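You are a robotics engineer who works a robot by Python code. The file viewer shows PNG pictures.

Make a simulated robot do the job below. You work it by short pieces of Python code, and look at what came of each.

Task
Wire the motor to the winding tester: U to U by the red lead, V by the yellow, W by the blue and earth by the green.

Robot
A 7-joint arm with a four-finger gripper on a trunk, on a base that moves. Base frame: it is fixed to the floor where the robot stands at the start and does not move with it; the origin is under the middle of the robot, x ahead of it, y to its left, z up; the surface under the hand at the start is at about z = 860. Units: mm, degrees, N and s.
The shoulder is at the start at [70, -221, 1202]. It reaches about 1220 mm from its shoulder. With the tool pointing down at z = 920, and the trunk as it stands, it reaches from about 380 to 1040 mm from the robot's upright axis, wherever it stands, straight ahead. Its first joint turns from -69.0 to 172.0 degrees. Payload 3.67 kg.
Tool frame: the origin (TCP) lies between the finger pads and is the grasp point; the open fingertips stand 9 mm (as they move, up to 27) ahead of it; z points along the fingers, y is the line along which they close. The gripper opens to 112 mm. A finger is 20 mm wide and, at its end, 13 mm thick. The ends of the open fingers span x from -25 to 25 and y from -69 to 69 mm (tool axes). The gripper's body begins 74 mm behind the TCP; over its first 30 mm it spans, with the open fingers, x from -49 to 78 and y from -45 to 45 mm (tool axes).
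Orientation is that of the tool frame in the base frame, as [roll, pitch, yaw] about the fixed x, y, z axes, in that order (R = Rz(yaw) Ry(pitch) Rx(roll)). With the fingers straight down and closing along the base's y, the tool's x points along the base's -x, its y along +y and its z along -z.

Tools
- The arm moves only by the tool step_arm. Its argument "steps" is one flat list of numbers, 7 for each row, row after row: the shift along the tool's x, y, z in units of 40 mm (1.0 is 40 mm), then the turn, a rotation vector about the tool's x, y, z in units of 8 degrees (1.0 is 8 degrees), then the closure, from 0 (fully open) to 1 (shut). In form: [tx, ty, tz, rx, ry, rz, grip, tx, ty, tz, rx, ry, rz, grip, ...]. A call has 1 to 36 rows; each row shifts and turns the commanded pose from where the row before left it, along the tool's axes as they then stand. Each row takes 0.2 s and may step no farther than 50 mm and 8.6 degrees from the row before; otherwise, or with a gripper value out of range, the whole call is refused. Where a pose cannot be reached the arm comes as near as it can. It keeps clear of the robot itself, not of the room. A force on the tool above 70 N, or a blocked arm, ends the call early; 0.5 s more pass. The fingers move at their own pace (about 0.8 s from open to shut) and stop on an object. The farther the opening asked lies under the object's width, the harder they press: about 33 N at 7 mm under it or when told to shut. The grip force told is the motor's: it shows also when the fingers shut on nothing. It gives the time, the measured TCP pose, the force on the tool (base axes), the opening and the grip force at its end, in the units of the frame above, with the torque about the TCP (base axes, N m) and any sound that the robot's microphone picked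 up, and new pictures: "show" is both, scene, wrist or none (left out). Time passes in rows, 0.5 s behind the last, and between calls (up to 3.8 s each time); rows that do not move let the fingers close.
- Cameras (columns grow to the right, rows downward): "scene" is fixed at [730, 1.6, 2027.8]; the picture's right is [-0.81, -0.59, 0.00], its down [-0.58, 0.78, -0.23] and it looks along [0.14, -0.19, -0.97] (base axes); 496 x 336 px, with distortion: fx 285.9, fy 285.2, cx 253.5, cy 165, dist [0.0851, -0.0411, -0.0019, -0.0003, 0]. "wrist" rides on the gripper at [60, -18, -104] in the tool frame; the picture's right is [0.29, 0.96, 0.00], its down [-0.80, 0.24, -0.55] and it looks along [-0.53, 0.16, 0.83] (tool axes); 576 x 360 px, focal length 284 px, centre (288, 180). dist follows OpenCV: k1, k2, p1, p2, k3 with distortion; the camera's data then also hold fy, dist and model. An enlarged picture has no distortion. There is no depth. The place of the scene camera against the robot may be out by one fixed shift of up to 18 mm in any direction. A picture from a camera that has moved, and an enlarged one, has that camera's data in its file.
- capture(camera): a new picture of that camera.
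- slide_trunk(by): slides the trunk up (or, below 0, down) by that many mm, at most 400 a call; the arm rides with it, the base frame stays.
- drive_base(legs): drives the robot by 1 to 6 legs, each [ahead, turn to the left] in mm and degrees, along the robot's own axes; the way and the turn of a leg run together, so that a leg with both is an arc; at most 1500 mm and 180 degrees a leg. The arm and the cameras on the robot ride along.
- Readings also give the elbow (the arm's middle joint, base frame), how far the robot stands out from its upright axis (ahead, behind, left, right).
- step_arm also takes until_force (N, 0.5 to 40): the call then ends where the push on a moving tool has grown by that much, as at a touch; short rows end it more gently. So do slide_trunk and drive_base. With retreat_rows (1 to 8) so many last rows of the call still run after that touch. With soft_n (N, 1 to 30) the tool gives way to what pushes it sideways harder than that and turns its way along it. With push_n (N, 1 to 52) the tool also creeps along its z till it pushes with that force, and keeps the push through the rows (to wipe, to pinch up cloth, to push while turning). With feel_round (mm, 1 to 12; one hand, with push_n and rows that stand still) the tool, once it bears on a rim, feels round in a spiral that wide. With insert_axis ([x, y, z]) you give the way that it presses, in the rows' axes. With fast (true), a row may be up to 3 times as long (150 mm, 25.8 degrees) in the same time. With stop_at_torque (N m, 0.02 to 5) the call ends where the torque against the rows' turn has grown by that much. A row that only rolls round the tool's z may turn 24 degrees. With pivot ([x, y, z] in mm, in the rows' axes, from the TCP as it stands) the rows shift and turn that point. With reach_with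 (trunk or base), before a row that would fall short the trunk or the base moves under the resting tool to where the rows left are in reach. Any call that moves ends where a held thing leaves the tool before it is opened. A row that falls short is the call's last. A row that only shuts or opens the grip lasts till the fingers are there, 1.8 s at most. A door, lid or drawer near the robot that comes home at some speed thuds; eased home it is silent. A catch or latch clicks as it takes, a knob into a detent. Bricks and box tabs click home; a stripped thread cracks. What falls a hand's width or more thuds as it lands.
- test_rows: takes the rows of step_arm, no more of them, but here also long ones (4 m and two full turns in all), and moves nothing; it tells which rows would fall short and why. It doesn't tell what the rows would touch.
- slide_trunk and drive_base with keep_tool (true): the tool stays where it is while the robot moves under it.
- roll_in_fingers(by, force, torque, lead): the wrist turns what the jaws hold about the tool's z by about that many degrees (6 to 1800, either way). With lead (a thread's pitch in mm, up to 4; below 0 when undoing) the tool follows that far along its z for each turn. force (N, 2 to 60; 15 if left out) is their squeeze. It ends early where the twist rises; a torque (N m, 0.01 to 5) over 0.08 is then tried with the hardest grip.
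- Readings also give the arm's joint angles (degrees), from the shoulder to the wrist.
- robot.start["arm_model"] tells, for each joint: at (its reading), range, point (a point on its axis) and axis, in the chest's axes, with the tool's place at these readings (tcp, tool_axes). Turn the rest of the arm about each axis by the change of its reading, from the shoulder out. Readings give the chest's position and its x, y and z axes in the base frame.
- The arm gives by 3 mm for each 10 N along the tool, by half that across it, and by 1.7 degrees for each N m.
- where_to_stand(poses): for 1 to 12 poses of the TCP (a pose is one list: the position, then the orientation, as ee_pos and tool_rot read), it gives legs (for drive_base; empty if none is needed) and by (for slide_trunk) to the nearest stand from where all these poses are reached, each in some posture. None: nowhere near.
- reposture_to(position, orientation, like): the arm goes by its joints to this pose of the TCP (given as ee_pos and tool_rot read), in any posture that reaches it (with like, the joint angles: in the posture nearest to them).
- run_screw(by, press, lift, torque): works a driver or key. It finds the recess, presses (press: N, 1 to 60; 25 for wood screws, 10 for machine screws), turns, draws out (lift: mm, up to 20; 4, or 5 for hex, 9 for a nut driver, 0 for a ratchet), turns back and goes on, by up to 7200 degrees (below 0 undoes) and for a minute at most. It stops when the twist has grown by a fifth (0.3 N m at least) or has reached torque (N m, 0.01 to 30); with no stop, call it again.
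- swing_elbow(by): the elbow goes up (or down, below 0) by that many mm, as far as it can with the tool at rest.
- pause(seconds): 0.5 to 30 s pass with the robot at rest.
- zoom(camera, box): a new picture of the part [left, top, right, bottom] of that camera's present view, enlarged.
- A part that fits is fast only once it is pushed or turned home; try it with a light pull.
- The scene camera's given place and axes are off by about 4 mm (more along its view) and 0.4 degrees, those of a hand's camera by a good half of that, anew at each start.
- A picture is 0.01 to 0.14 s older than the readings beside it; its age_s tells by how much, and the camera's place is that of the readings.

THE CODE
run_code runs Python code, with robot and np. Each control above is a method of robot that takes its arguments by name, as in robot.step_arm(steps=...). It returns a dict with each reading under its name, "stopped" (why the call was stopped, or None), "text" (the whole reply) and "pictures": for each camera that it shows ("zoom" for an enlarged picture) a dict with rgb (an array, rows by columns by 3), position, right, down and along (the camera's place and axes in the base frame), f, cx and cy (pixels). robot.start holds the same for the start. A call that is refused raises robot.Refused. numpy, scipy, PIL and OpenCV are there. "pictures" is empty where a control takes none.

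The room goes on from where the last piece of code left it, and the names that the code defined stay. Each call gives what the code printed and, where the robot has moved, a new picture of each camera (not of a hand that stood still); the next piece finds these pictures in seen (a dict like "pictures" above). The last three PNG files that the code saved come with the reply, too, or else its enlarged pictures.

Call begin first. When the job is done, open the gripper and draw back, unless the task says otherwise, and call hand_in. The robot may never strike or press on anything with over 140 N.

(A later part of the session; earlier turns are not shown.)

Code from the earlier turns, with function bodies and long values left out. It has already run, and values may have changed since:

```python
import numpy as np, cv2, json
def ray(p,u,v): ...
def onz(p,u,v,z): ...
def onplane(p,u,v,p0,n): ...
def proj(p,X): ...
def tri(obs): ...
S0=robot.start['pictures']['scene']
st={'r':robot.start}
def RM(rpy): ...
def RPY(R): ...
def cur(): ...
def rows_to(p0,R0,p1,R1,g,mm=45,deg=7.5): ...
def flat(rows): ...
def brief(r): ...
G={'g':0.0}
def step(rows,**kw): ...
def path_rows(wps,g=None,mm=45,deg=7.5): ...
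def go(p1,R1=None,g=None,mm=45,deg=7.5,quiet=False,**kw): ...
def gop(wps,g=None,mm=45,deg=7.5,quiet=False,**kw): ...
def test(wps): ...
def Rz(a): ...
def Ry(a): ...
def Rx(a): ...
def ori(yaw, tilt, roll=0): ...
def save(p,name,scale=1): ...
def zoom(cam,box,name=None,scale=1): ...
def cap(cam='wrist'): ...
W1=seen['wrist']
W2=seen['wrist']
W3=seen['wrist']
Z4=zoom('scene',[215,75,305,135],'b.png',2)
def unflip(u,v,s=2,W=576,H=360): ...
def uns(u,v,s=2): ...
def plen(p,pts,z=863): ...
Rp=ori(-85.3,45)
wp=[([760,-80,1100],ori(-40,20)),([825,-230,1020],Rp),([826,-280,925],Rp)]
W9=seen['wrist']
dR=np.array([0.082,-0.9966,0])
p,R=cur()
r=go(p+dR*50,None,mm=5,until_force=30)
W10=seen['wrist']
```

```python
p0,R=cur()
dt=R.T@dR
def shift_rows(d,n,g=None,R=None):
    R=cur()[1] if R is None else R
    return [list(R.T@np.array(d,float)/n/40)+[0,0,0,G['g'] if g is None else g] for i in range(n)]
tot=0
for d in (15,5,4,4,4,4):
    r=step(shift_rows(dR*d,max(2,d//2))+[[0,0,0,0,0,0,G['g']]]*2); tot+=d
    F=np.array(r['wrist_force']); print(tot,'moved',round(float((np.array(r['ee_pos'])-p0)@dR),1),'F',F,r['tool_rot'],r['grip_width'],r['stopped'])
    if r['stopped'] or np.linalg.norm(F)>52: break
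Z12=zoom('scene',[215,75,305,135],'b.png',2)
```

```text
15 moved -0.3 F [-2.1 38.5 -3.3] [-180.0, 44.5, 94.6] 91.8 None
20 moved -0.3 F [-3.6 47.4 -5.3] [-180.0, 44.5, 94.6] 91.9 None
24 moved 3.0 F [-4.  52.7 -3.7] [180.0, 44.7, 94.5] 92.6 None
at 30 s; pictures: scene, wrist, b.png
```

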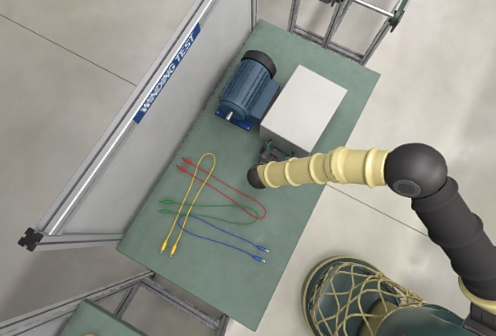

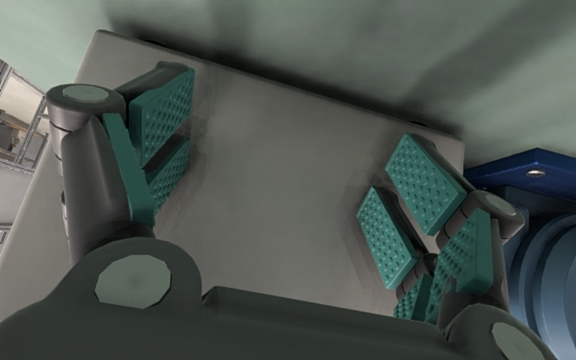

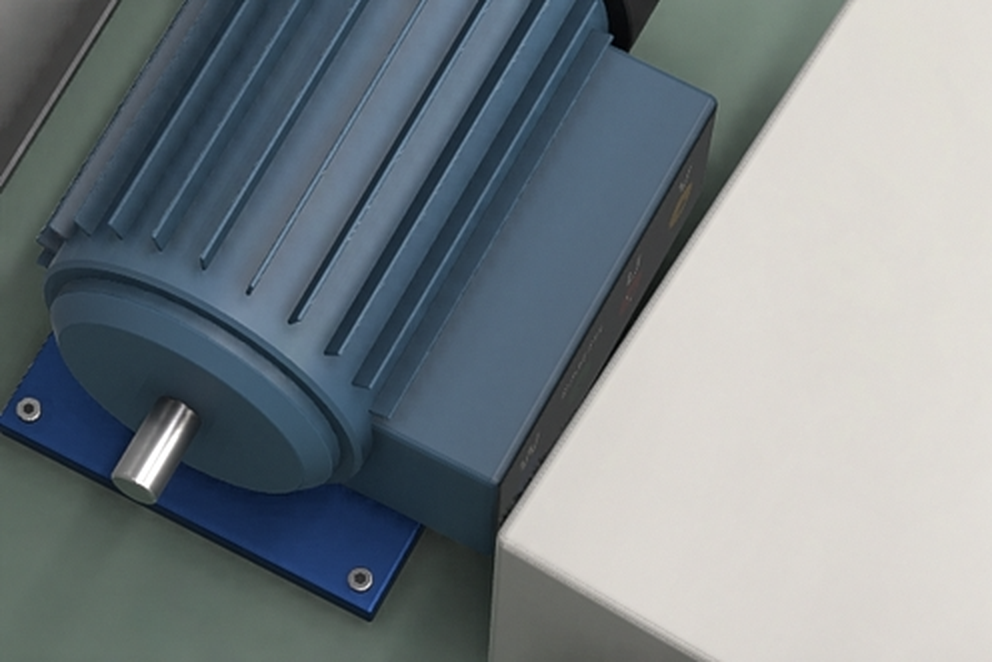

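```python
for d in (4,4,6):
    r=step(shift_rows(dR*d,max(2,d//2))+[[0,0,0,0,0,0,G['g']]]*2); tot+=d
    F=np.array(r['wrist_force']); print(tot,'moved',round(float((np.array(r['ee_pos'])-p0)@dR),1),'F',F,r['tool_rot'],r['grip_width'],r['stopped'])
    if r['stopped'] or np.linalg.norm(F)>58: break
Z12=zoom('scene',[215,75,305,135],'b.png',2)
```

```text
28 moved 7.1 F [-5.  50.4 -2.9] [-179.7, 44.8, 94.8] 92.6 None
32 moved 10.7 F [-4.3 51.5 -3.7] [-179.9, 44.9, 94.6] 93.0 None
38 moved 17.7 F [-5.8 48.8 -2.1] [-179.7, 44.8, 94.7] 92.7 None
at 33 s; pictures: scene, wrist, b.png
```

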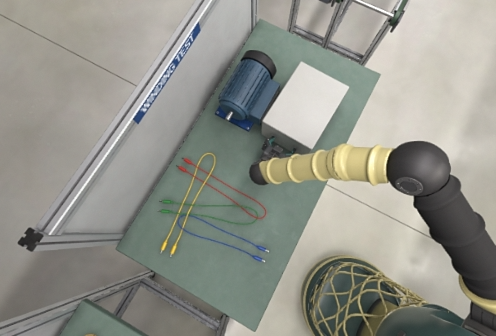

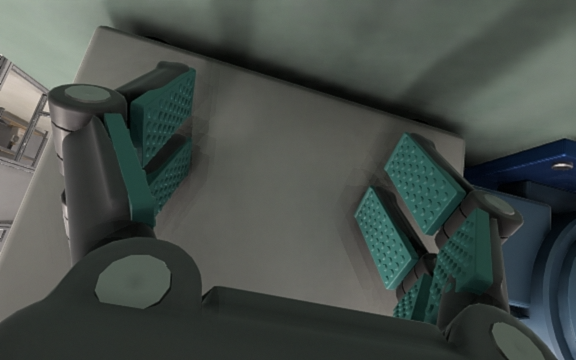

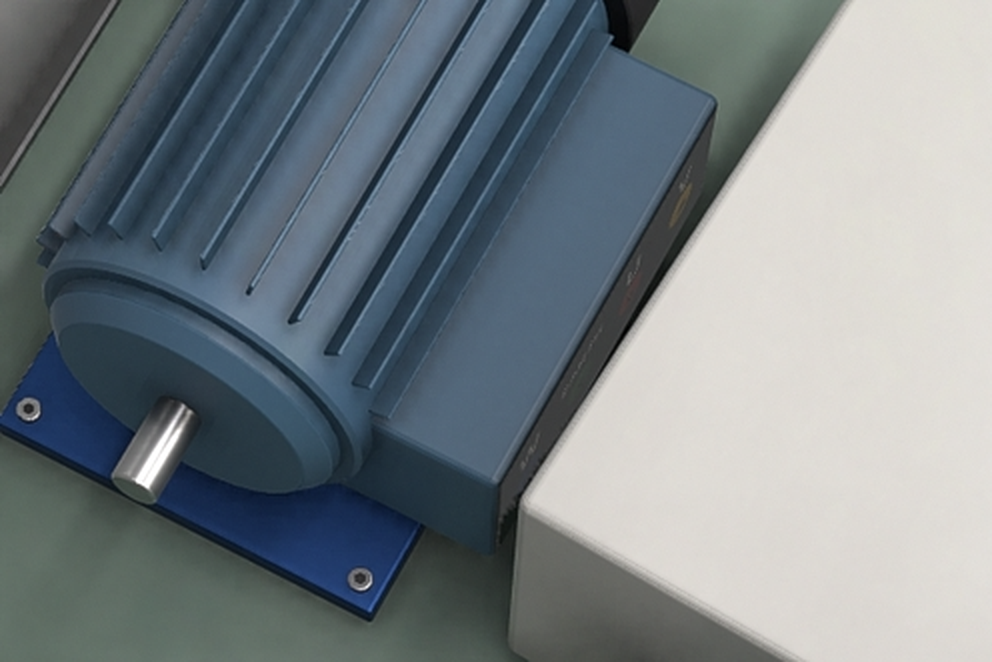

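```python
dP=np.array([-0.10,-0.995,0])
for d in (45,45):
    r=step(shift_rows(dP*d,15)+[[0,0,0,0,0,0,G['g']]]*2); tot+=d
    F=np.array(r['wrist_force']); print(tot,'moved',np.array(r['ee_pos'])-p0,'F',F,r['ft_torque'],r['tool_rot'],r['grip_width'],r['stopped'])
    if r['stopped'] or np.linalg.norm(F)>60: break
Z13=zoom('scene',[230,20,400,170],'b.png',2)
```

```text
83 moved [ -0.7 -59.4   3.3] F [-2.2 55.3 -7.1] [-0.08, -0.07, 0.47] [-179.9, 45.0, 96.0] 94.4 None
128 moved [  -6.1 -106.7    2.6] F [ 1.2 51.3 -3.9] [-0.24, 0.25, 1.55] [-179.2, 45.1, 98.4] 94.9 None
at 40 s; pictures: scene, wrist, b.png
```

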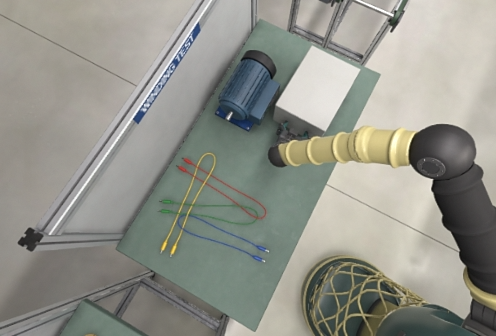

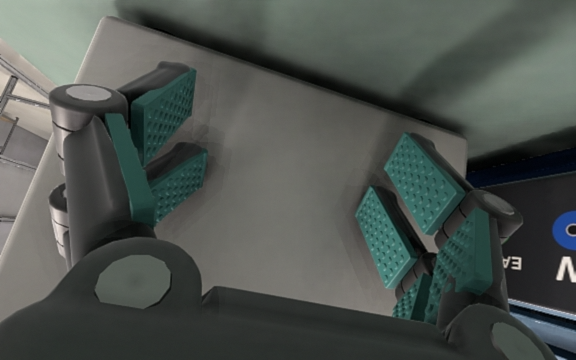

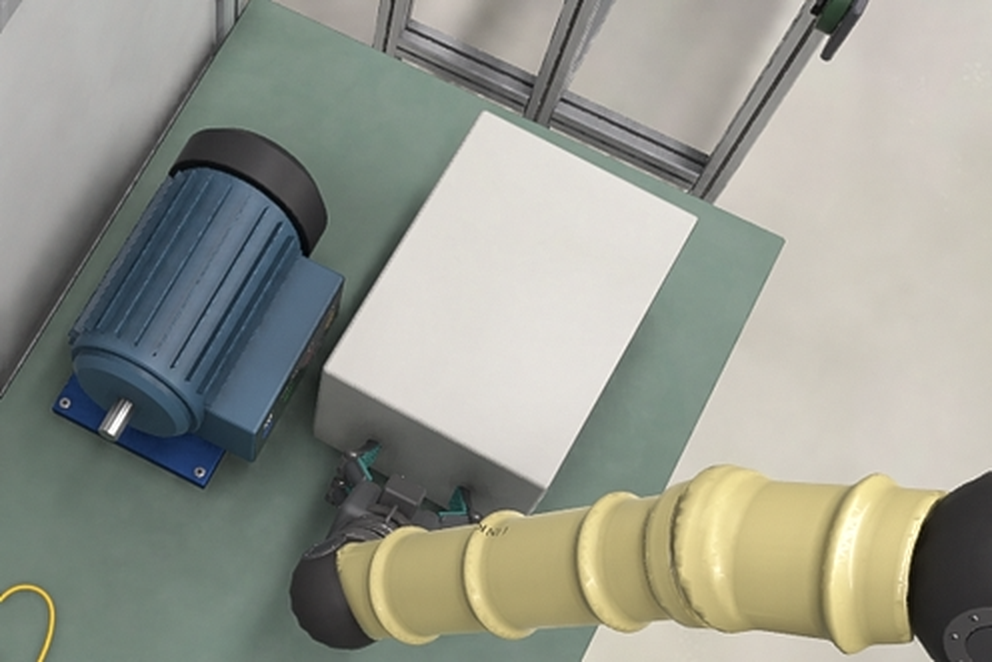

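```python
r=step(shift_rows(-dP*45,6)); brief(r)
print('bolt',onz(Z4,*uns(360,579),876.7),'vs 1001.1,-331.4'); print('corner',onz(Z4,*uns(497,540),1018.4),'vs 936,-326.7')
def top_pose(name='b.png',box=[230,0,410,180]):
    Z=zoom('scene',box,name,2); im=Z['rgb'].astype(int)
    g=cv2.GaussianBlur(Z['rgb'],(3,3),0).astype(int)
    m=((g.min(2)>185)&(g.max(2)-g.min(2)<18)).astype(np.uint8)
    m=cv2.morphologyEx(m,cv2.MORPH_OPEN,np.ones((5,5),np.uint8))
    n,l,s,c=cv2.connectedComponentsWithStats(m)
    best=None
    for i in range(1,n):
        if s[i,4]<2000: continue
        X=onz(Z,*c[i],1018)
        if 780<X[0]<920 and -800<X[1]<-400: best=i
    cn=max(cv2.findContours((l==best).astype(np.uint8),cv2.RETR_EXTERNAL,cv2.CHAIN_APPROX_NONE)[0],key=len)[:,0]
    Q=np.array([onz(Z,u,v,1018)[:2] for u,v in cn],np.float32)
    rc=cv2.minAreaRect(Q); print(np.array(rc[0]),np.array(rc[1]),round(rc[2]%90,1)); print(cv2.boxPoints(rc))
    return Z,rc
Z,rc=top_pose()
print('edge',[onz(Z13,*uns(u,v),860) for u,v in [(783,240),(400,59),(582,660)]])
print('orig',np.array([onz(S0,u,v,1018) for u,v in [(299,66),(348,91),(309,154),(260,123)]]))
```

```text
t 41.6 pos [ 823.7 -412.8  928.4] rot [179.5  45.4  95. ] F [ 0.5 -0.1  0. ] T [0.01, 0.02, 0.02] w 100.6 gf 9.4 stop stopped in row 5: the held thing left the tool; the commanded pose is now the measured one
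   J [123.5, 15.2, 12.8, 91.9, -82.7, -63.8, 140.2] elbow [510.9, -351.3, 1451.2] trunk [-649.0, 191.0]
bolt [1009.7 -337.3  876.7] vs 1001.1,-331.4
corner [ 946.  -334.4 1018.4] vs 936,-326.7
[ 854.5 -589.2] [211.8 290.8] 5.9
[[ 734.2 -455.5]
 [ 764.2 -744.7]
 [ 974.8 -722.9]
 [ 944.9 -433.7]]
edge [array([ 686.6, -890.6,  860. ]), array([1117.9, -835.7,  860. ]), array([ 615.9, -403.5,  860. ])]
orig [[ 965.  -619.4 1018. ]
 [ 753.9 -640.5 1018. ]
 [ 733.7 -346.3 1018. ]
 [ 949.2 -338.5 1018. ]]
at 42 s; pictures: scene, wrist, b.png
```

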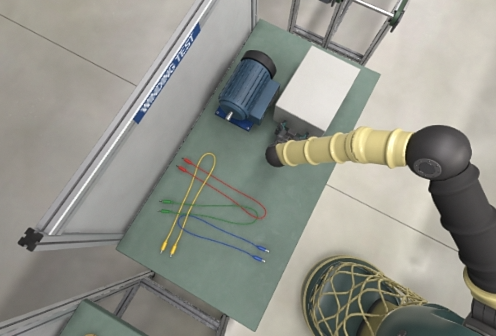

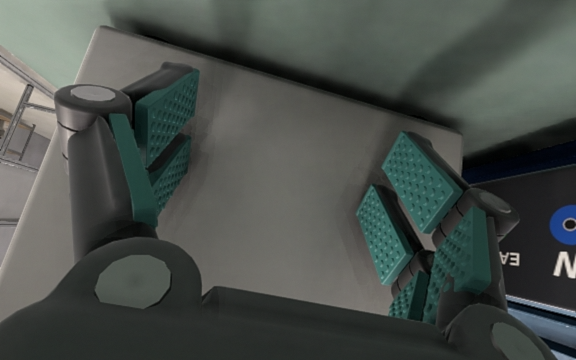

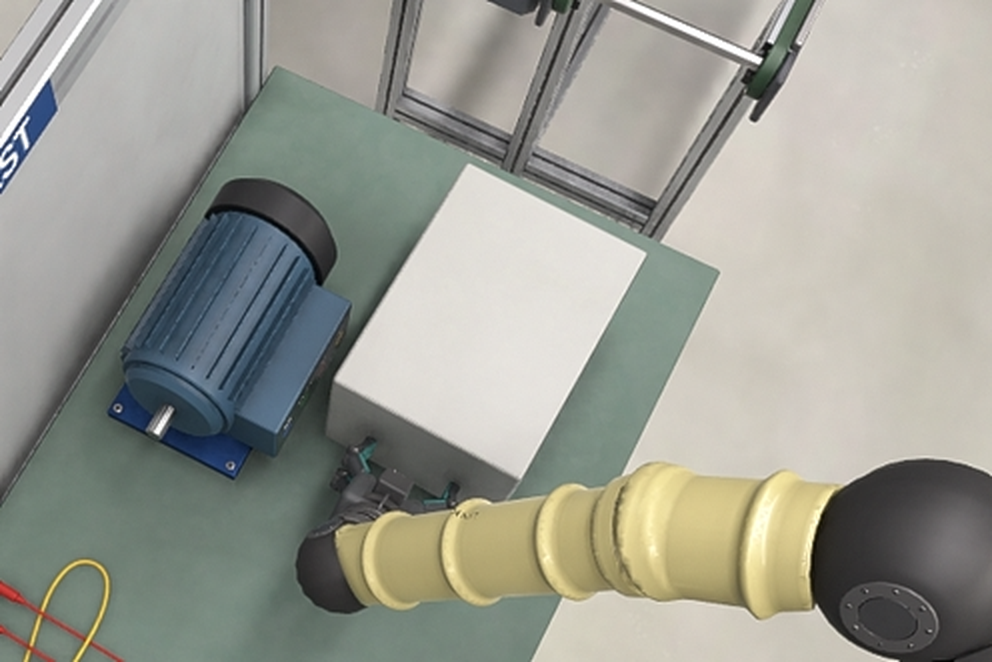

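```python
r=go([821,-395,926],Rp,g=0.35,mm=10)
r=go([868,-392,922],Rp,mm=15)
r=go([872,-420,922],Rp,mm=4,until_force=8)
p0,_=cur()
dP=np.array([-0.24,-0.97,0])
for d in (40,45):
    r=step(shift_rows(dP*d,15)+[[0,0,0,0,0,0,G['g']]]*2)
    F=np.array(r['wrist_force']); print('moved',np.array(r['ee_pos'])-p0,'F',F,r['ft_torque'],r['tool_rot'],r['grip_width'],r['stopped'])
    if r['stopped'] or np.linalg.norm(F)>60: break
Z,rc=top_pose()
```

```text
t 42.5 pos [ 820.3 -392.3  925.8] rot [-180.    45.2   94.7] F [-0.3  0.3  0.2] T [-0.01, 0.02, -0.01] w 72.2 gf 0.0 stop None
   J [123.2, 14.1, 13.4, 92.0, -81.0, -64.5, 141.0] elbow [513.3, -339.7, 1450.3] trunk [-649.0, 191.0]
t 43.7 pos [ 869.3 -391.8  922.1] rot [-179.9   45.    94.6] F [-0.2  0.7  0.6] T [-0.03, -0.01, -0.02] w 72.2 gf 0.0 stop None
   J [119.2, 13.8, 15.5, 83.3, -79.6, -66.3, 135.9] elbow [529.7, -337.8, 1421.0] trunk [-649.0, 191.0]
t 45.3 pos [ 870.3 -400.8  921.5] rot [-179.8   45.    95.1] F [ 0.5  3.8 -1.4] T [0.07, 0.06, 0.18] w 72.9 gf 1.1 stop stopped in row 5: the force on the tool changed by as much as was asked; the commanded pose now lies on the row's line, as far along as the tool got
   J [119.3, 14.1, 14.8, 83.2, -79.7, -65.4, 135.1] elbow [528.1, -340.7, 1418.5] trunk [-650.0, 190.0]
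moved [ -7.  -17.6   3.8] F [ 2.7 49.2 -5. ] [0.06, -0.05, 0.93] [-179.9, 44.6, 97.2] 76.1 None
moved [-17.6 -58.4   6.6] F [10.9 54.7  1.5] [-0.17, -0.1, 2.42] [179.4, 44.8, 99.4] 77.9 None
Traceback (most recent call last):
  File "code23", line 11, in <module>
    Z,rc=top_pose()
         ~~~~~~~~^^
  File "code22", line 15, in top_pose
    cn=max(cv2.findContours((l==best).astype(np.uint8),cv2.RETR_EXTERNAL,cv2.CHAIN_APPROX_NONE)[0],key=len)[:,0]
       ~~~^^^^^^^^^^^^^^^^^^^^^^^^^^^^^^^^^^^^^^^^^^^^^^^^^^^^^^^^^^^^^^^^^^^^^^^^^^^^^^^^^^^^^^^^^^^^^^^^^
ValueError: max() iterable argument is empty
at 52 s; pictures: scene, wrist, b.png
```

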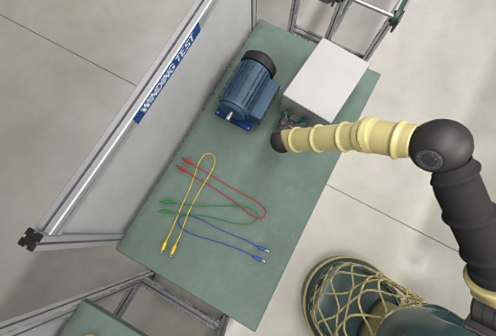

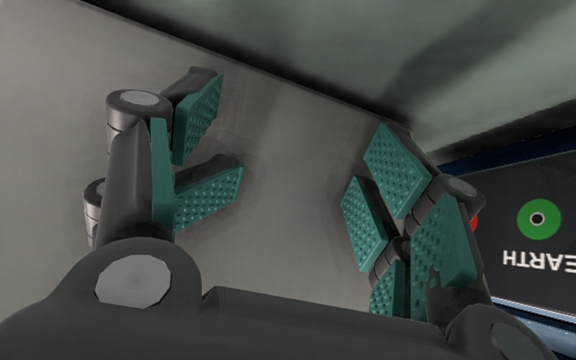

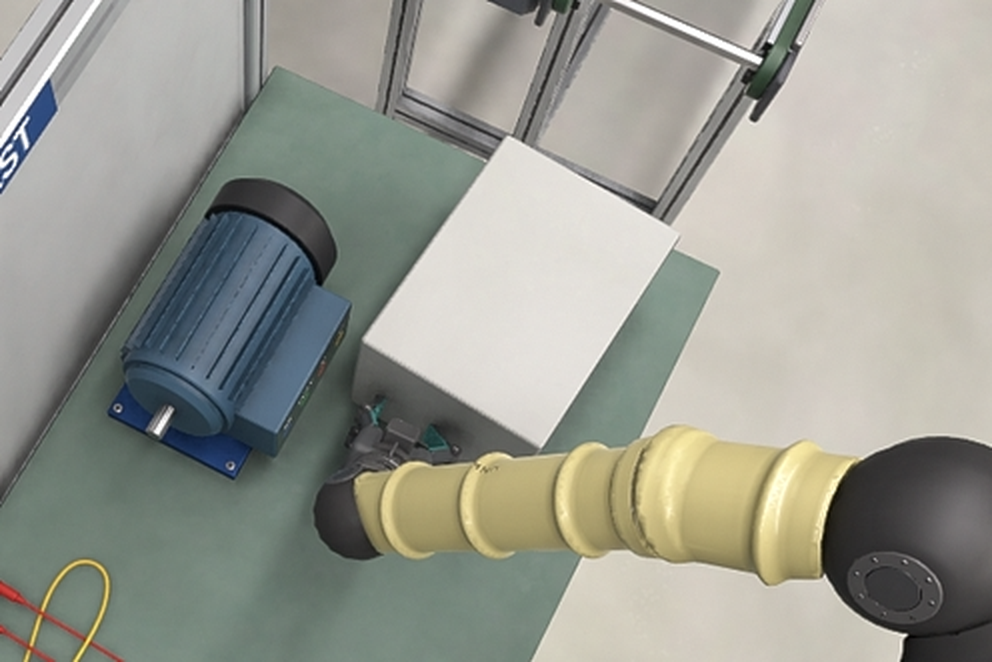

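```python
Zt=zoom('scene',[230,0,410,180])
E0=np.array([686.6,-890.6]); eb=np.array([1117.9,-835.7])-E0; eb/=np.linalg.norm(eb); el=np.array([-eb[1],eb[0]])
def tpose(Z,pts):
    Q=np.array([onz(Z,*uns(u,v),1018)[:2] for u,v in pts]) # BR, FR, FL, BL
    c=Q.mean(0); a=(Q[0]-Q[1])+(Q[3]-Q[2]); b=(Q[2]-Q[1])+(Q[3]-Q[0])
    print('scene centre',c,'shift',c-np.array([850.4,-486.2]),'yaw',round(np.degrees(np.arctan2(a[1],a[0])),1),round(np.degrees(np.arctan2(-b[0],b[1])),1))
    print('from front edge',(Q-E0)@eb,'from right edge',(Q-E0)@el); print('true',Q-np.array([9.5,-7]))
tpose(Zt,[(508,135),(679,236),(542,448),(361,340)])
```

```text
scene centre [ 847.2 -634.8] shift [  -3.2 -148.6] yaw 1.9 2.3
from front edge [284.5  73.5  97.4 311.1] from right edge [ 77.8 100.6 386.1 369.2]
true [[ 949.5 -770.5]
 [ 737.3 -774.5]
 [ 725.  -488.3]
 [ 939.  -478. ]]
at 52 s; pictures: 063_zoom.png
```

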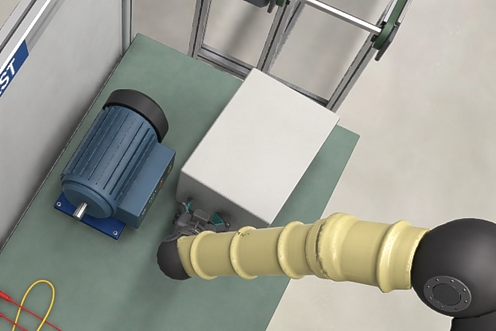

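```python
r=step(shift_rows(-dP*45,8)); brief(r)
r=go([835,-440,922],ori(-86,45),mm=10)
r=go([835,-470,922],ori(-86,45),mm=4,until_force=8)
p0,_=cur()
dP=np.array([-0.24,-0.97,0])
for d in (40,40):
    r=step(shift_rows(dP*d,15)+[[0,0,0,0,0,0,G['g']]]*2)
    F=np.array(r['wrist_force']); print('moved',np.array(r['ee_pos'])-p0,'F',F,r['ft_torque'],r['tool_rot'],r['grip_width'],r['stopped'])
    if r['stopped'] or np.linalg.norm(F)>60: break
Zt=zoom('scene',[230,0,410,180],'b.png',2)
```

```text
t 54.3 pos [ 856.8 -451.9  923. ] rot [-179.7   44.9   94.8] F [-0.5  3.6 -0.6] T [-0.01, -0.06, -0.1] w 72.8 gf 0.4 stop stopped in row 8: the held thing left the tool; the commanded pose is now the measured one
   J [120.6, 16.9, 12.1, 84.6, -81.1, -63.1, 134.2] elbow [514.7, -367.3, 1424.5] trunk [-649.0, 191.0]
t 55.3 pos [ 834.2 -441.7  920.5] rot [-179.6   44.9   94.2] F [0.2 0.9 0.6] T [0.01, 0.01, 0.04] w 72.5 gf 0.1 stop None
   J [122.0, 16.6, 11.7, 88.6, -81.7, -62.9, 137.4] elbow [509.9, -363.4, 1435.6] trunk [-649.0, 191.0]
t 57.0 pos [ 834.8 -452.8  922.8] rot [179.6  45.   93.5] F [ 0.7  3.7 -1.1] T [0.03, -0.02, -0.07] w 72.5 gf 0.1 stop stopped in row 6: the force on the tool changed by as much as was asked; the commanded pose now lies on the row's line, as far along as the tool got
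   J [122.3, 16.8, 10.8, 88.3, -81.6, -62.2, 137.3] elbow [510.3, -368.6, 1436.8] trunk [-649.0, 191.0]
moved [ -6.  -17.5   1.4] F [-2.1 50.8  0.4] [0.09, -0.19, 0.13] [179.4, 44.5, 94.5] 75.8 None
moved [-13.2 -53.5   3.9] F [ 5.7 53.6 -2.6] [-0.02, 0.03, 2.14] [179.8, 44.7, 98.6] 77.8 None
at 64 s; pictures: scene, wrist, b.png
```

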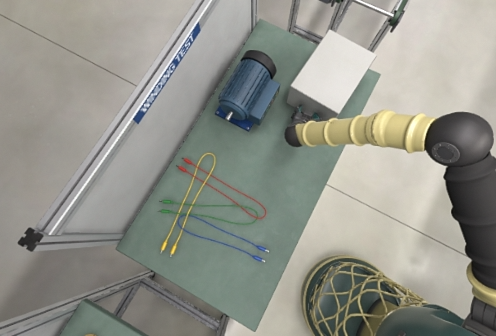

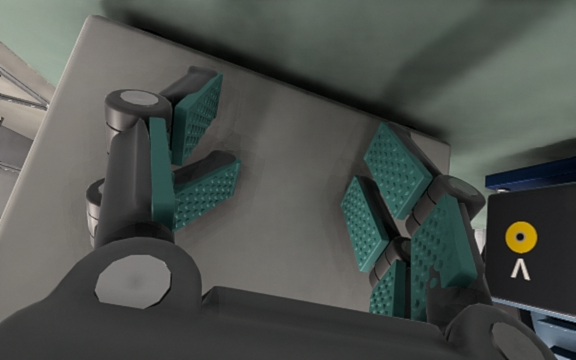

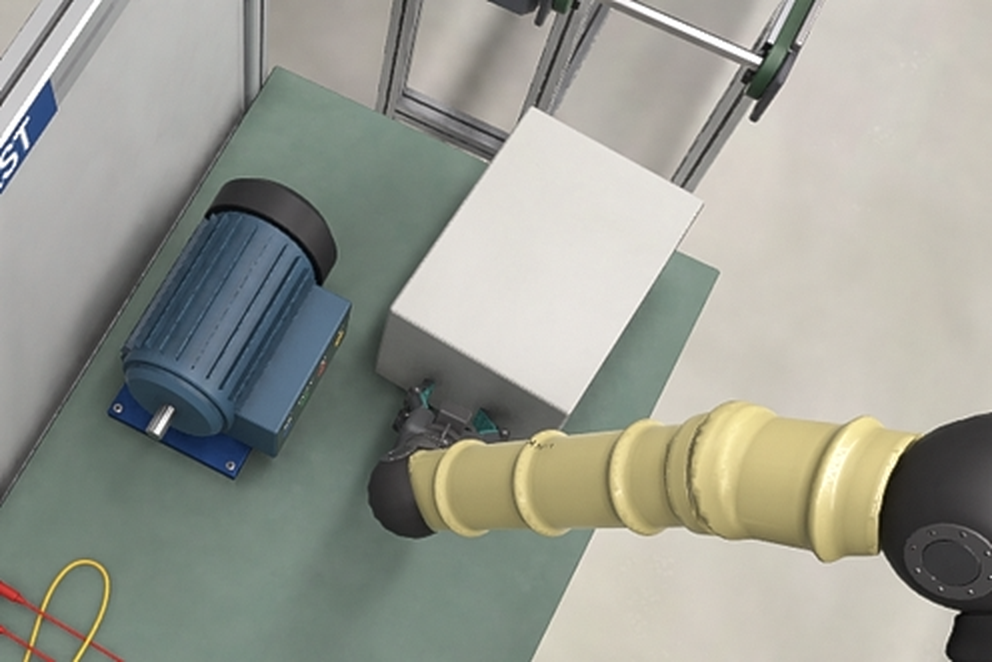

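```python
tpose(Zt,[(533,106),(703,202),(568,416),(389,309)])
```

```text
scene centre [ 845.3 -681.6] shift [  -5.1 -195.4] yaw 2.2 2.6
from front edge [276.5  67.5  89.3 302. ] from right edge [ 31.9  51.  342.2 324.1]
true [[ 947.4 -817. ]
 [ 737.7 -824.5]
 [ 722.4 -532.9]
 [ 935.7 -524. ]]
at 64 s; pictures: none, as the robot has not moved
```

```python
r=step(shift_rows(-dP*45,8)); brief(r)
r=go([820,-485,922],None,mm=10)
r=go([790,-485,922],ori(-78,45),mm=10)
r=go([790,-520,922],ori(-78,45),mm=4,until_force=8)
p0,_=cur()
dP=np.array([-0.3,-0.954,0])
for d in (35,22):
    r=step(shift_rows(dP*d,12)+[[0,0,0,0,0,0,G['g']]]*2)
    F=np.array(r['wrist_force']); print('moved',np.array(r['ee_pos'])-p0,'F',F,r['ft_torque'],r['tool_rot'],r['grip_width'],r['stopped'])
    if r['stopped'] or np.linalg.norm(F)>60: break
Zt=zoom('scene',[230,0,410,180],'b.png',2)
```

```text
t 66.0 pos [ 824.2 -504.4  924.2] rot [179.3  45.4  93.9] F [-5.2  9.2  3.6] T [-0.11, 0.16, -0.6] w 86.1 gf 8.3 stop stopped in row 7: the held thing left the tool; the commanded pose is now the measured one
   J [123.7, 19.4, 7.7, 89.6, -84.5, -59.4, 136.4] elbow [498.0, -392.2, 1440.4] trunk [-649.0, 191.0]
t 67.6 pos [ 821.1 -483.1  923.7] rot [179.5  45.6  94.2] F [ 0.2 -0.1  0.6] T [0.0, -0.02, -0.01] w 72.9 gf 0.0 stop None
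   J [123.9, 17.9, 8.0, 90.8, -83.8, -59.5, 137.8] elbow [499.9, -380.0, 1448.9] trunk [-649.0, 191.0]
t 69.0 pos [ 788.7 -485.4  921.9] rot [179.9  44.7 102.2] F [0.2 0.5 0.3] T [0.02, 0.02, -0.02] w 72.9 gf 0.1 stop None
   J [127.6, 19.1, 5.8, 99.1, -91.6, -54.4, 139.8] elbow [482.6, -390.7, 1472.9] trunk [-649.0, 191.0]
t 70.7 pos [ 789.2 -497.6  921.7] rot [179.9  44.4 101.7] F [ 0.3  2.2 -1. ] T [0.01, 0.02, -0.08] w 72.9 gf 0.0 stop stopped in row 6: the force on the tool changed by as much as was asked; the commanded pose now lies on the row's line, as far along as the tool got
   J [127.4, 20.0, 5.5, 98.4, -91.8, -54.2, 139.2] elbow [478.3, -400.1, 1467.3] trunk [-649.0, 191.0]
moved [-11.3 -16.   -3. ] F [-8.3 43.2 -9. ] [0.2, 0.33, 1.0] [-179.3, 43.8, 104.9] 75.9 None
moved [-16.  -35.1   0.1] F [ -2.5  47.7 -10.5] [0.19, 0.44, 1.78] [-179.2, 43.9, 106.7] 76.4 None
at 77 s; pictures: scene, wrist, b.png
```

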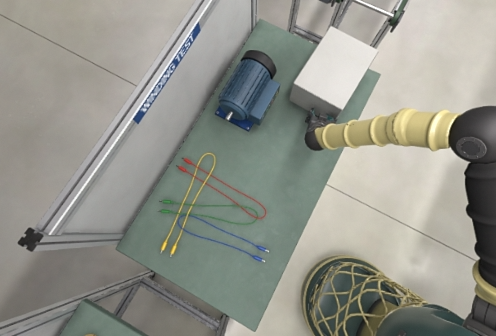

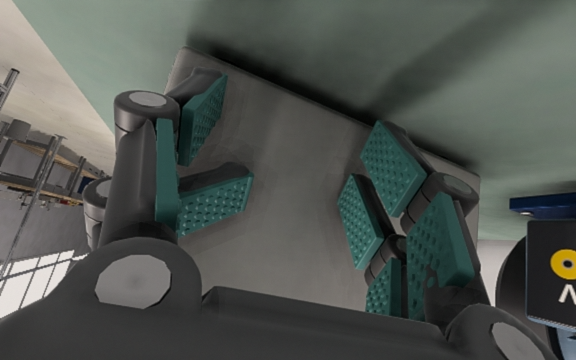

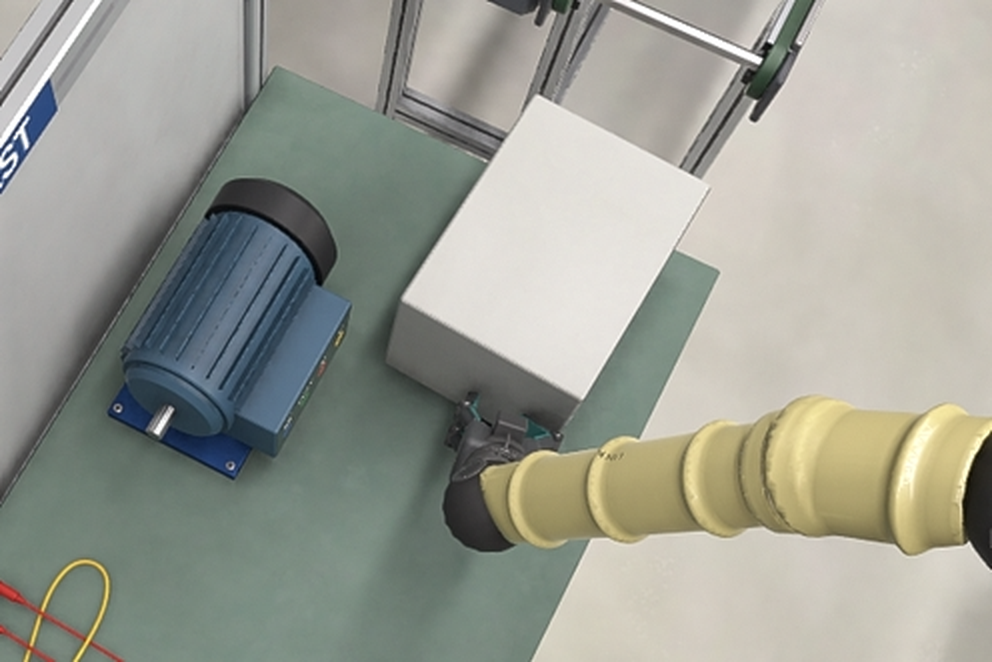

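```python
tpose(Zt,[(538,95),(710,187),(582,399),(400,298)])
```

```text
scene centre [ 846.  -700.6] shift [  -4.4 -214.4] yaw 3.8 3.6
from front edge [277.8  68.2  84.7 297.8] from right edge [ 16.7  30.7 318.5 307.4]
true [[ 950.5 -832. ]
 [ 740.9 -844.5]
 [ 720.9 -556.9]
 [ 933.7 -541.1]]
at 77 s; pictures: none, as the robot has not moved
```

```python
r=step(shift_rows(dP*19,10)+[[0,0,0,0,0,0,G['g']]]*2); brief(r)
r=step(shift_rows(-dP*50,8)); brief(r)
r=go([800,-470,940],None,mm=15)
r=gop([([800,-420,1060],ori(-60,30)),([800,-430,1080],ori(8,20))],g=0)
Zt=zoom('scene',[230,0,410,180],'b.png',2)
```

```text
t 79.0 pos [ 764.6 -550.8  922.5] rot [-179.6   44.2  106.5] F [-1.5 49.8 -7. ] T [0.11, 0.3, 1.89] w 76.4 gf 10.5 stop None
   J [130.2, 23.9, 0.8, 101.6, -98.8, -49.2, 138.0] elbow [457.8, -433.3, 1477.5] trunk [-649.0, 191.0]
t 80.4 pos [ 770.7 -546.1  921.6] rot [-179.9   44.9  102.6] F [-0.7  3.4  1.6] T [-0.07, 0.02, -0.11] w 74.2 gf 0.1 stop stopped in row 5: the held thing left the tool; the commanded pose is now the measured one
   J [128.8, 22.3, 1.8, 99.7, -95.1, -51.4, 138.8] elbow [465.2, -422.5, 1474.5] trunk [-649.0, 191.0]
t 82.2 pos [ 798.3 -471.2  939.1] rot [-179.7   44.8  102.7] F [-0.5 -0.4  0.1] T [-0.03, 0.02, -0.01] w 73.1 gf 0.1 stop None
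   J [128.0, 17.7, 6.9, 97.9, -89.1, -55.5, 137.6] elbow [481.8, -378.6, 1478.5] trunk [-649.0, 191.0]
t 85.5 pos [ 802.2 -430.7 1080.3] rot [-179.7   20.  -171.7] F [-0.2 -0.2 -1.6] T [0.0, -0.04, 0.02] w 111.9 gf 0.2 stop None
   J [141.2, 50.4, 27.2, 100.2, -70.4, -49.8, 22.9] elbow [305.5, -613.1, 1450.4] trunk [-649.0, 191.0]
at 85 s; pictures: scene, wrist, b.png
```

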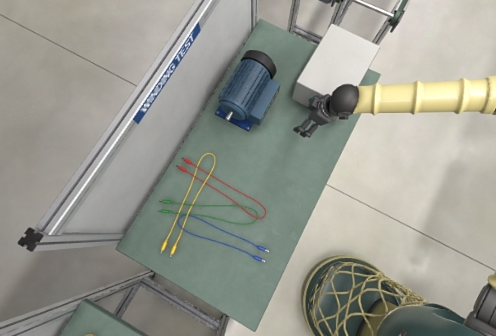

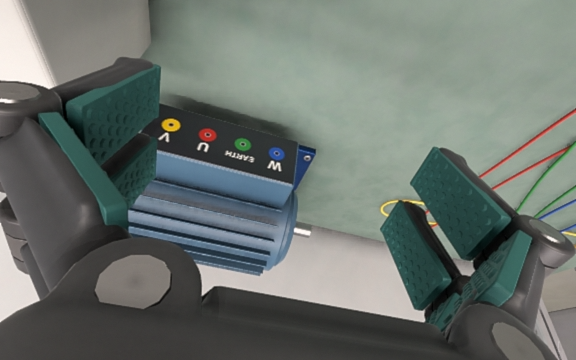

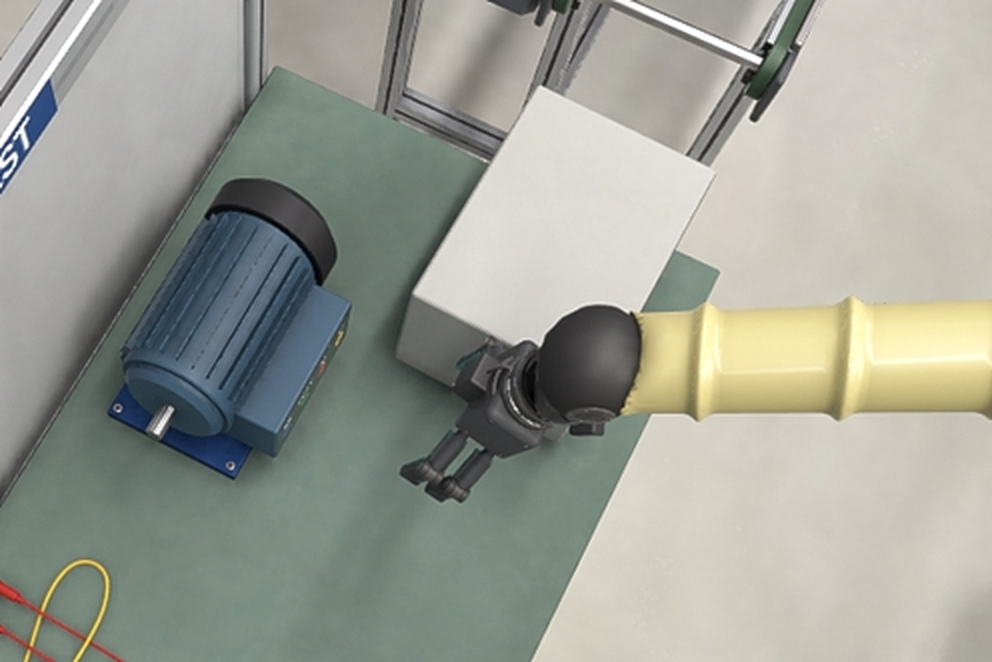

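```python
Q=[onz(Zt,*uns(u,v),1018)[:2] for u,v in [(542,85),(716,171),(413,291)]]; Q=np.array(Q); print((Q-E0)@eb,(Q-E0)@el,Q-[9.5,-7])
def pose(p,R): return [float(x) for x in p]+[float(x) for x in RPY(R)]
poses=[pose([1110,-65,885],ori(0,0)),pose([1070,120,885],ori(10,0)),pose([975,245,885],ori(100,0)),pose([660,40,885],ori(195,0)),pose([945,-520,950],ori(8,0)),pose([1110,-65,1050],ori(0,0)),pose([1070,120,1050],ori(10,0))]
r=robot.where_to_stand(poses=poses); print(r['text'])
print(st['r']['stands out'])
```

```text
[279.4  70.3 289.6] [  3.1   9.7 293.7] [[ 953.9 -845.3]
 [ 745.7 -865.1]
 [ 927.3 -555.7]]
legs: [[300.0, 0.0]]
by: 0.0
[842.0, 280.0, 300.0, 709.0]
at 85 s; pictures: scene, wrist
```

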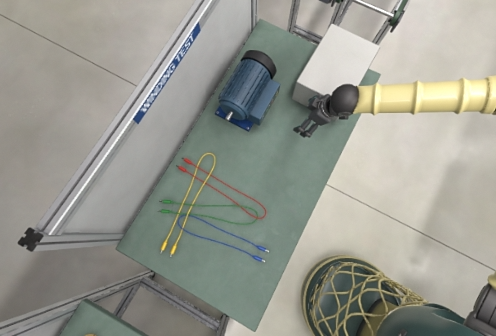

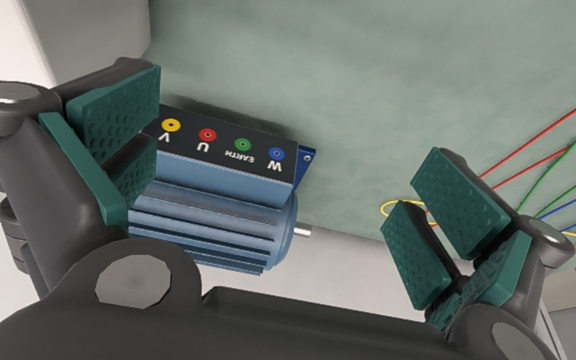

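```python
for zz in (50,150,250): print(np.array([onz(S0,u,v,zz) for u,v in [(303,290),(312,268),(335,256),(360,262),(303,305)]]))
Zb=zoom('scene',[150,200,450,336],'a.png',2)
for ps in ([poses[0],poses[1],poses[4]],[poses[0]],[poses[1]],[poses[2]],[poses[4]]):
    print(robot.where_to_stand(poses=ps)['text'])
```

```text
[[ 271.4   94.9   50. ]
 [ 296.9  -48.8   50. ]
 [ 217.5 -200.    50. ]
 [  70.  -264.8   50. ]
 [ 224.   166.7   50. ]]
[[ 294.6   90.2  150. ]
 [ 318.8  -46.3  150. ]
 [ 243.4 -189.8  150. ]
 [ 103.3 -251.4  150. ]
 [ 249.6  158.4  150. ]]
[[ 317.8   85.5  250. ]
 [ 340.7  -43.7  250. ]
 [ 269.3 -179.6  250. ]
 [ 136.7 -237.9  250. ]
 [ 275.2  150.   250. ]]
legs: [[300.0, 0.0]]
by: 0.0
legs: [[300.0, 0.0]]
by: 0.0
legs: [[0.0, 33.7], [270.4, 0.0], [0.0, -33.7]]
by: 0.0
legs: [[0.0, 18.4], [237.2, 0.0], [0.0, -18.4]]
by: 0.0
legs: [[150.0, 0.0]]
by: 0.0
at 85 s; pictures: scene, wrist, a.png
```

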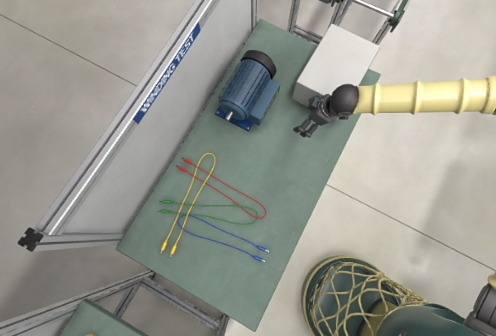

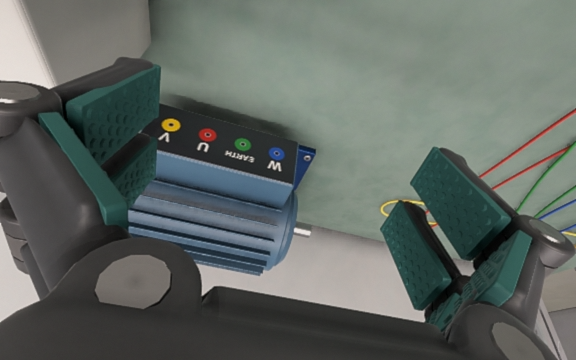

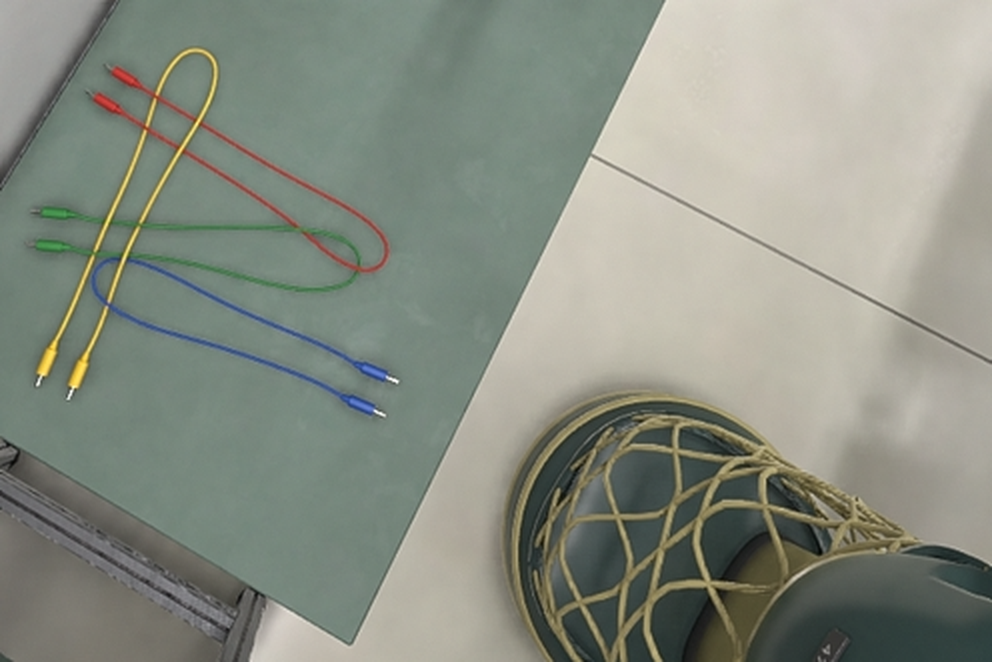

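```python
r=go([650,-350,1150],ori(8,10))
r=robot.drive_base(legs=[[200,0]]); st['r']=r; print(r['text'])
test([([1110,-65,1000],ori(0,0)),([1110,-65,885],ori(0,0)),([1070,120,885],ori(10,0)),([975,245,885],ori(100,0)),([800,100,950],ori(150,0)),([660,40,885],ori(195,0))])
```

```text
t 87.6 pos [ 646.8 -350.7 1150.2] rot [ 179.6   10.  -172.1] F [-1.   0.9  0.9] T [0.01, -0.04, 0.02] w 111.9 gf 0.1 stop None
   J [157.4, 50.9, 24.6, 117.4, -64.0, -63.0, 32.1] elbow [224.7, -616.4, 1500.3] trunk [-649.0, 191.0]
t: 89.8
ee_pos: [851.8, -350.3, 1151.5]
tool_rot: [179.6, 10.0, -171.8]
wrist_force: [0.6, 0.9, 0.2]
ft_torque: [-0.03, 0.03, 0.01]
grip_width: 111.9
grasp_force: 0.2
joint angles: [157.4, 50.9, 24.6, 117.4, -64.0, -63.0, 32.1]
elbow: [429.3, -613.4, 1505.3]
trunk travel left (down, up): [-649.0, 191.0]
robot x, y, heading: [201.2, 1.1, -0.5]
stands out: [686.0, 280.0, 300.0, 715.0]
chest position: [202.2, -1.5, 1201.3]
chest axes: [[1.0, -0.0034, 0.0001], [0.0034, 1.0, 0.0003], [-0.0001, -0.0003, 1.0]]
every row is in reach
at 90 s; pictures: scene, wrist
```

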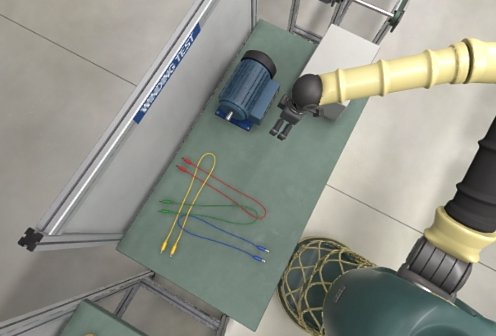

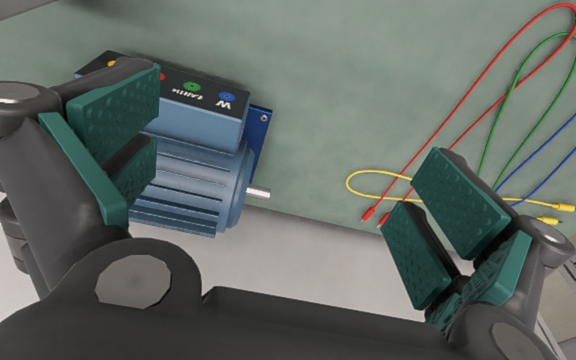

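```python
def cmask(rgb,c):
    h=cv2.cvtColor(cv2.GaussianBlur(rgb,(3,3),0),cv2.COLOR_RGB2HSV).astype(int); H,S,V=h[...,0],h[...,1],h[...,2]
    if c=='r': m=((H<8)|(H>170))&(S>120)&(V>60)
    if c=='y': m=(H>15)&(H<32)&(S>120)&(V>80)
    if c=='g': m=(H>48)&(H<72)&(S>100)&(V>50)
    if c=='b': m=(H>104)&(H<122)&(S>130)&(V>60)
    return m.astype(np.uint8)
def wz(W,X,half=30,name=None,scale=1):
    u,v=proj(W,X); hw=half*1.6
    l=int(np.clip(u-hw,0,576-2*hw)); t=int(np.clip(v-half,0,360-2*half))
    return zoom('wrist',[l,t,l+int(2*hw),t+2*half],name,scale)
def find_sock(Z,X,c):
    m=cmask(Z['rgb'],c); cs,hi=cv2.findContours(m,cv2.RETR_CCOMP,cv2.CHAIN_APPROX_NONE)
    e=proj(Z,X); best=None
    for i,cn in enumerate(cs):
        if hi[0][i][3]!=-1 or len(cn)<60: continue
        el_=cv2.fitEllipse(cn); a=cv2.contourArea(cn); ae=np.pi*el_[1][0]*el_[1][1]/4
        d=np.linalg.norm(np.array(el_[0])-e)
        if abs(a/ae-1)<0.03 and hi[0][i][2]!=-1 and (best is None or d<best[0]):
            ch=[cs[j] for j in range(len(cs)) if hi[0][j][3]==i]; ch=max(ch,key=len)
            if len(ch)>15: best=(d,np.array(el_[0]),np.array(cv2.fitEllipse(ch)[0]),el_[1])
    return best
MS={'b':np.array([964.5,-386,925.]),'g':np.array([970.5,-430,925.]),'r':np.array([976.5,-474,925.]),'y':np.array([982.5,-518,925.])}
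obs=[]
def observe(S,tag):
    W=cap(); p,R=cur()
    for c,X in S.items():
        u,v=proj(W,X)
        if not(20<u<556 and 15<v<290): continue
        Z=wz(W,X,40); b=find_sock(Z,X,c)
        if b is not None and b[0]<90:
            obs.append(dict(tag=tag,c=c,Z=Z,uv=b[2],uvo=b[1],p=p,R=R)); print('  ',c,b[1],b[2],np.array(b[3]))
views=[([820,-455,1060],ori(8,15)),([880,-440,975],ori(8,10)),([860,-460,950],ori(8,35)),([900,-400,980],ori(-25,15))]
test(views)
for i,(p,R) in enumerate(views):
    go(p,R); robot.pause(seconds=0.5); observe(MS,i)
```

```text
every row is in reach
t 91.2 pos [ 820.4 -454.9 1060.5] rot [ 179.9   15.  -172.1] F [0.3 0.4 0.8] T [0.0, -0.02, -0.01] w 111.9 gf 0.1 stop None
   J [165.1, 65.1, 10.0, 121.8, -79.8, -59.3, 29.3] elbow [362.6, -689.6, 1412.2] trunk [-649.0, 191.0]
   b [280.9 173.4] [281.6 172. ] [55.1 76.3]
   g [287.6 173.8] [288.5 172.3] [57.  77.5]
   r [296.8 177.1] [297.7 175.7] [59.3 81.7]
   y [303.1 178.4] [303.9 176.9] [59. 86.]
t 92.8 pos [ 878.9 -439.4  976.2] rot [-179.8    9.9 -172.1] F [-0.2 -0.4 -0.5] T [0.0, -0.01, 0.04] w 111.9 gf 0.1 stop None
   J [144.6, 56.3, 18.0, 113.4, -77.1, -51.7, 29.2] elbow [472.2, -647.6, 1425.5] trunk [-649.0, 191.0]
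   b [279.2 166.6] [280.2 164.2] [ 82.2 111.5]
   g [291.6 170.4] [293.1 167.9] [ 87.2 113.4]
   r [303.  170.9] [304.7 168.4] [ 89.3 123.4]
t 94.6 pos [ 860.6 -458.7  949.4] rot [ 179.9   35.1 -172.1] F [-0.1 -0.6 -0.4] T [0.01, 0.01, 0.01] w 111.9 gf 0.1 stop None
   J [154.9, 73.2, 7.0, 124.6, -116.2, -38.3, 49.0] elbow [369.0, -721.0, 1326.5] trunk [-649.0, 191.0]
   b [285.  170.1] [286. 169.] [ 94.6 105.4]
   g [292.6 172.4] [293.9 171.3] [100.3 105.9]
   r [301.1 171.9] [302.3 170.6] [104.7 112.6]
   y [313.7 176.9] [314.5 175.5] [106.6 122.8]
t 97.3 pos [ 901.9 -402.8  978.9] rot [179.9  15.1 155.2] F [-0.3 -0.3  0. ] T [0.02, -0.02, -0.01] w 111.9 gf 0.1 stop None
   J [140.0, 51.5, 23.0, 115.5, -88.2, -53.0, 75.3] elbow [509.7, -620.3, 1437.4] trunk [-649.0, 191.0]
   b [269.9 173. ] [268.7 170.2] [ 88.6 124.4]
   g [283.8 173.3] [283.1 170.6] [ 79.9 116.5]
   r [295.9 174.5] [295.2 172. ] [ 71.9 114.4]
   y [306.7 172.6] [305.9 170.3] [ 63.6 113.6]
at 98 s; pictures: scene, wrist, 124_zoom.png, 125_zoom.png, 126_zoom.png
```

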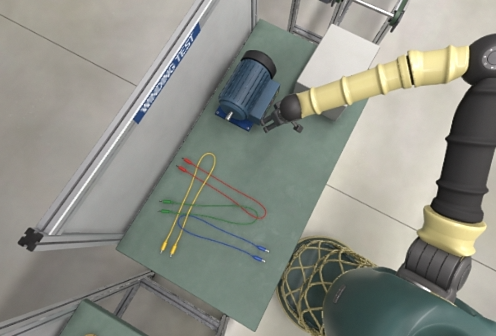

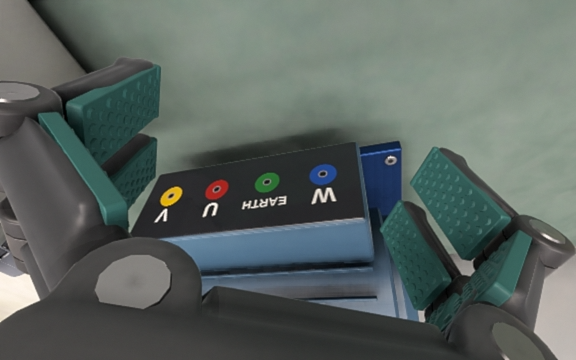

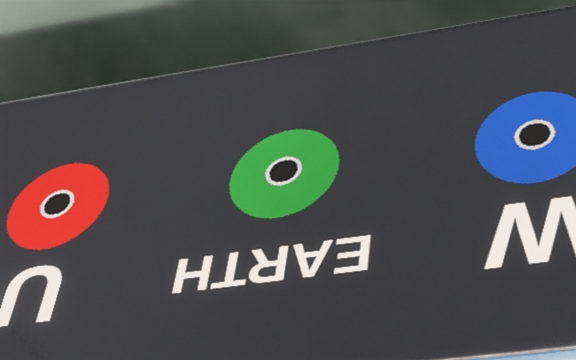

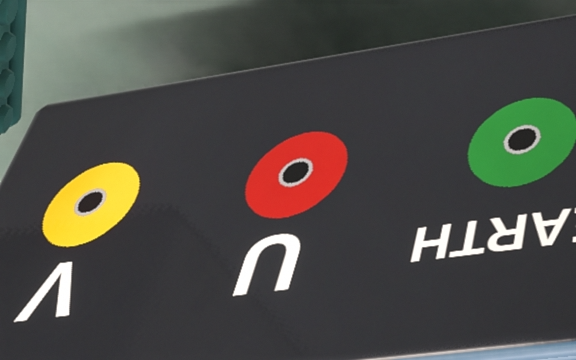

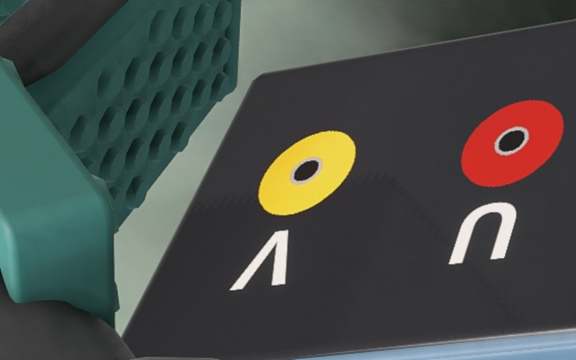

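```python
views=[([850,-420,1060],ori(8,30,45)),([860,-430,1040],ori(8,45,90)),([860,-440,1080],ori(8,20,0)),([870,-430,1040],ori(8,45,-70)),([880,-430,1030],ori(8,55,-130))]
test(views)
```

```text
every row is in reach
at 98 s; pictures: scene, wrist
```

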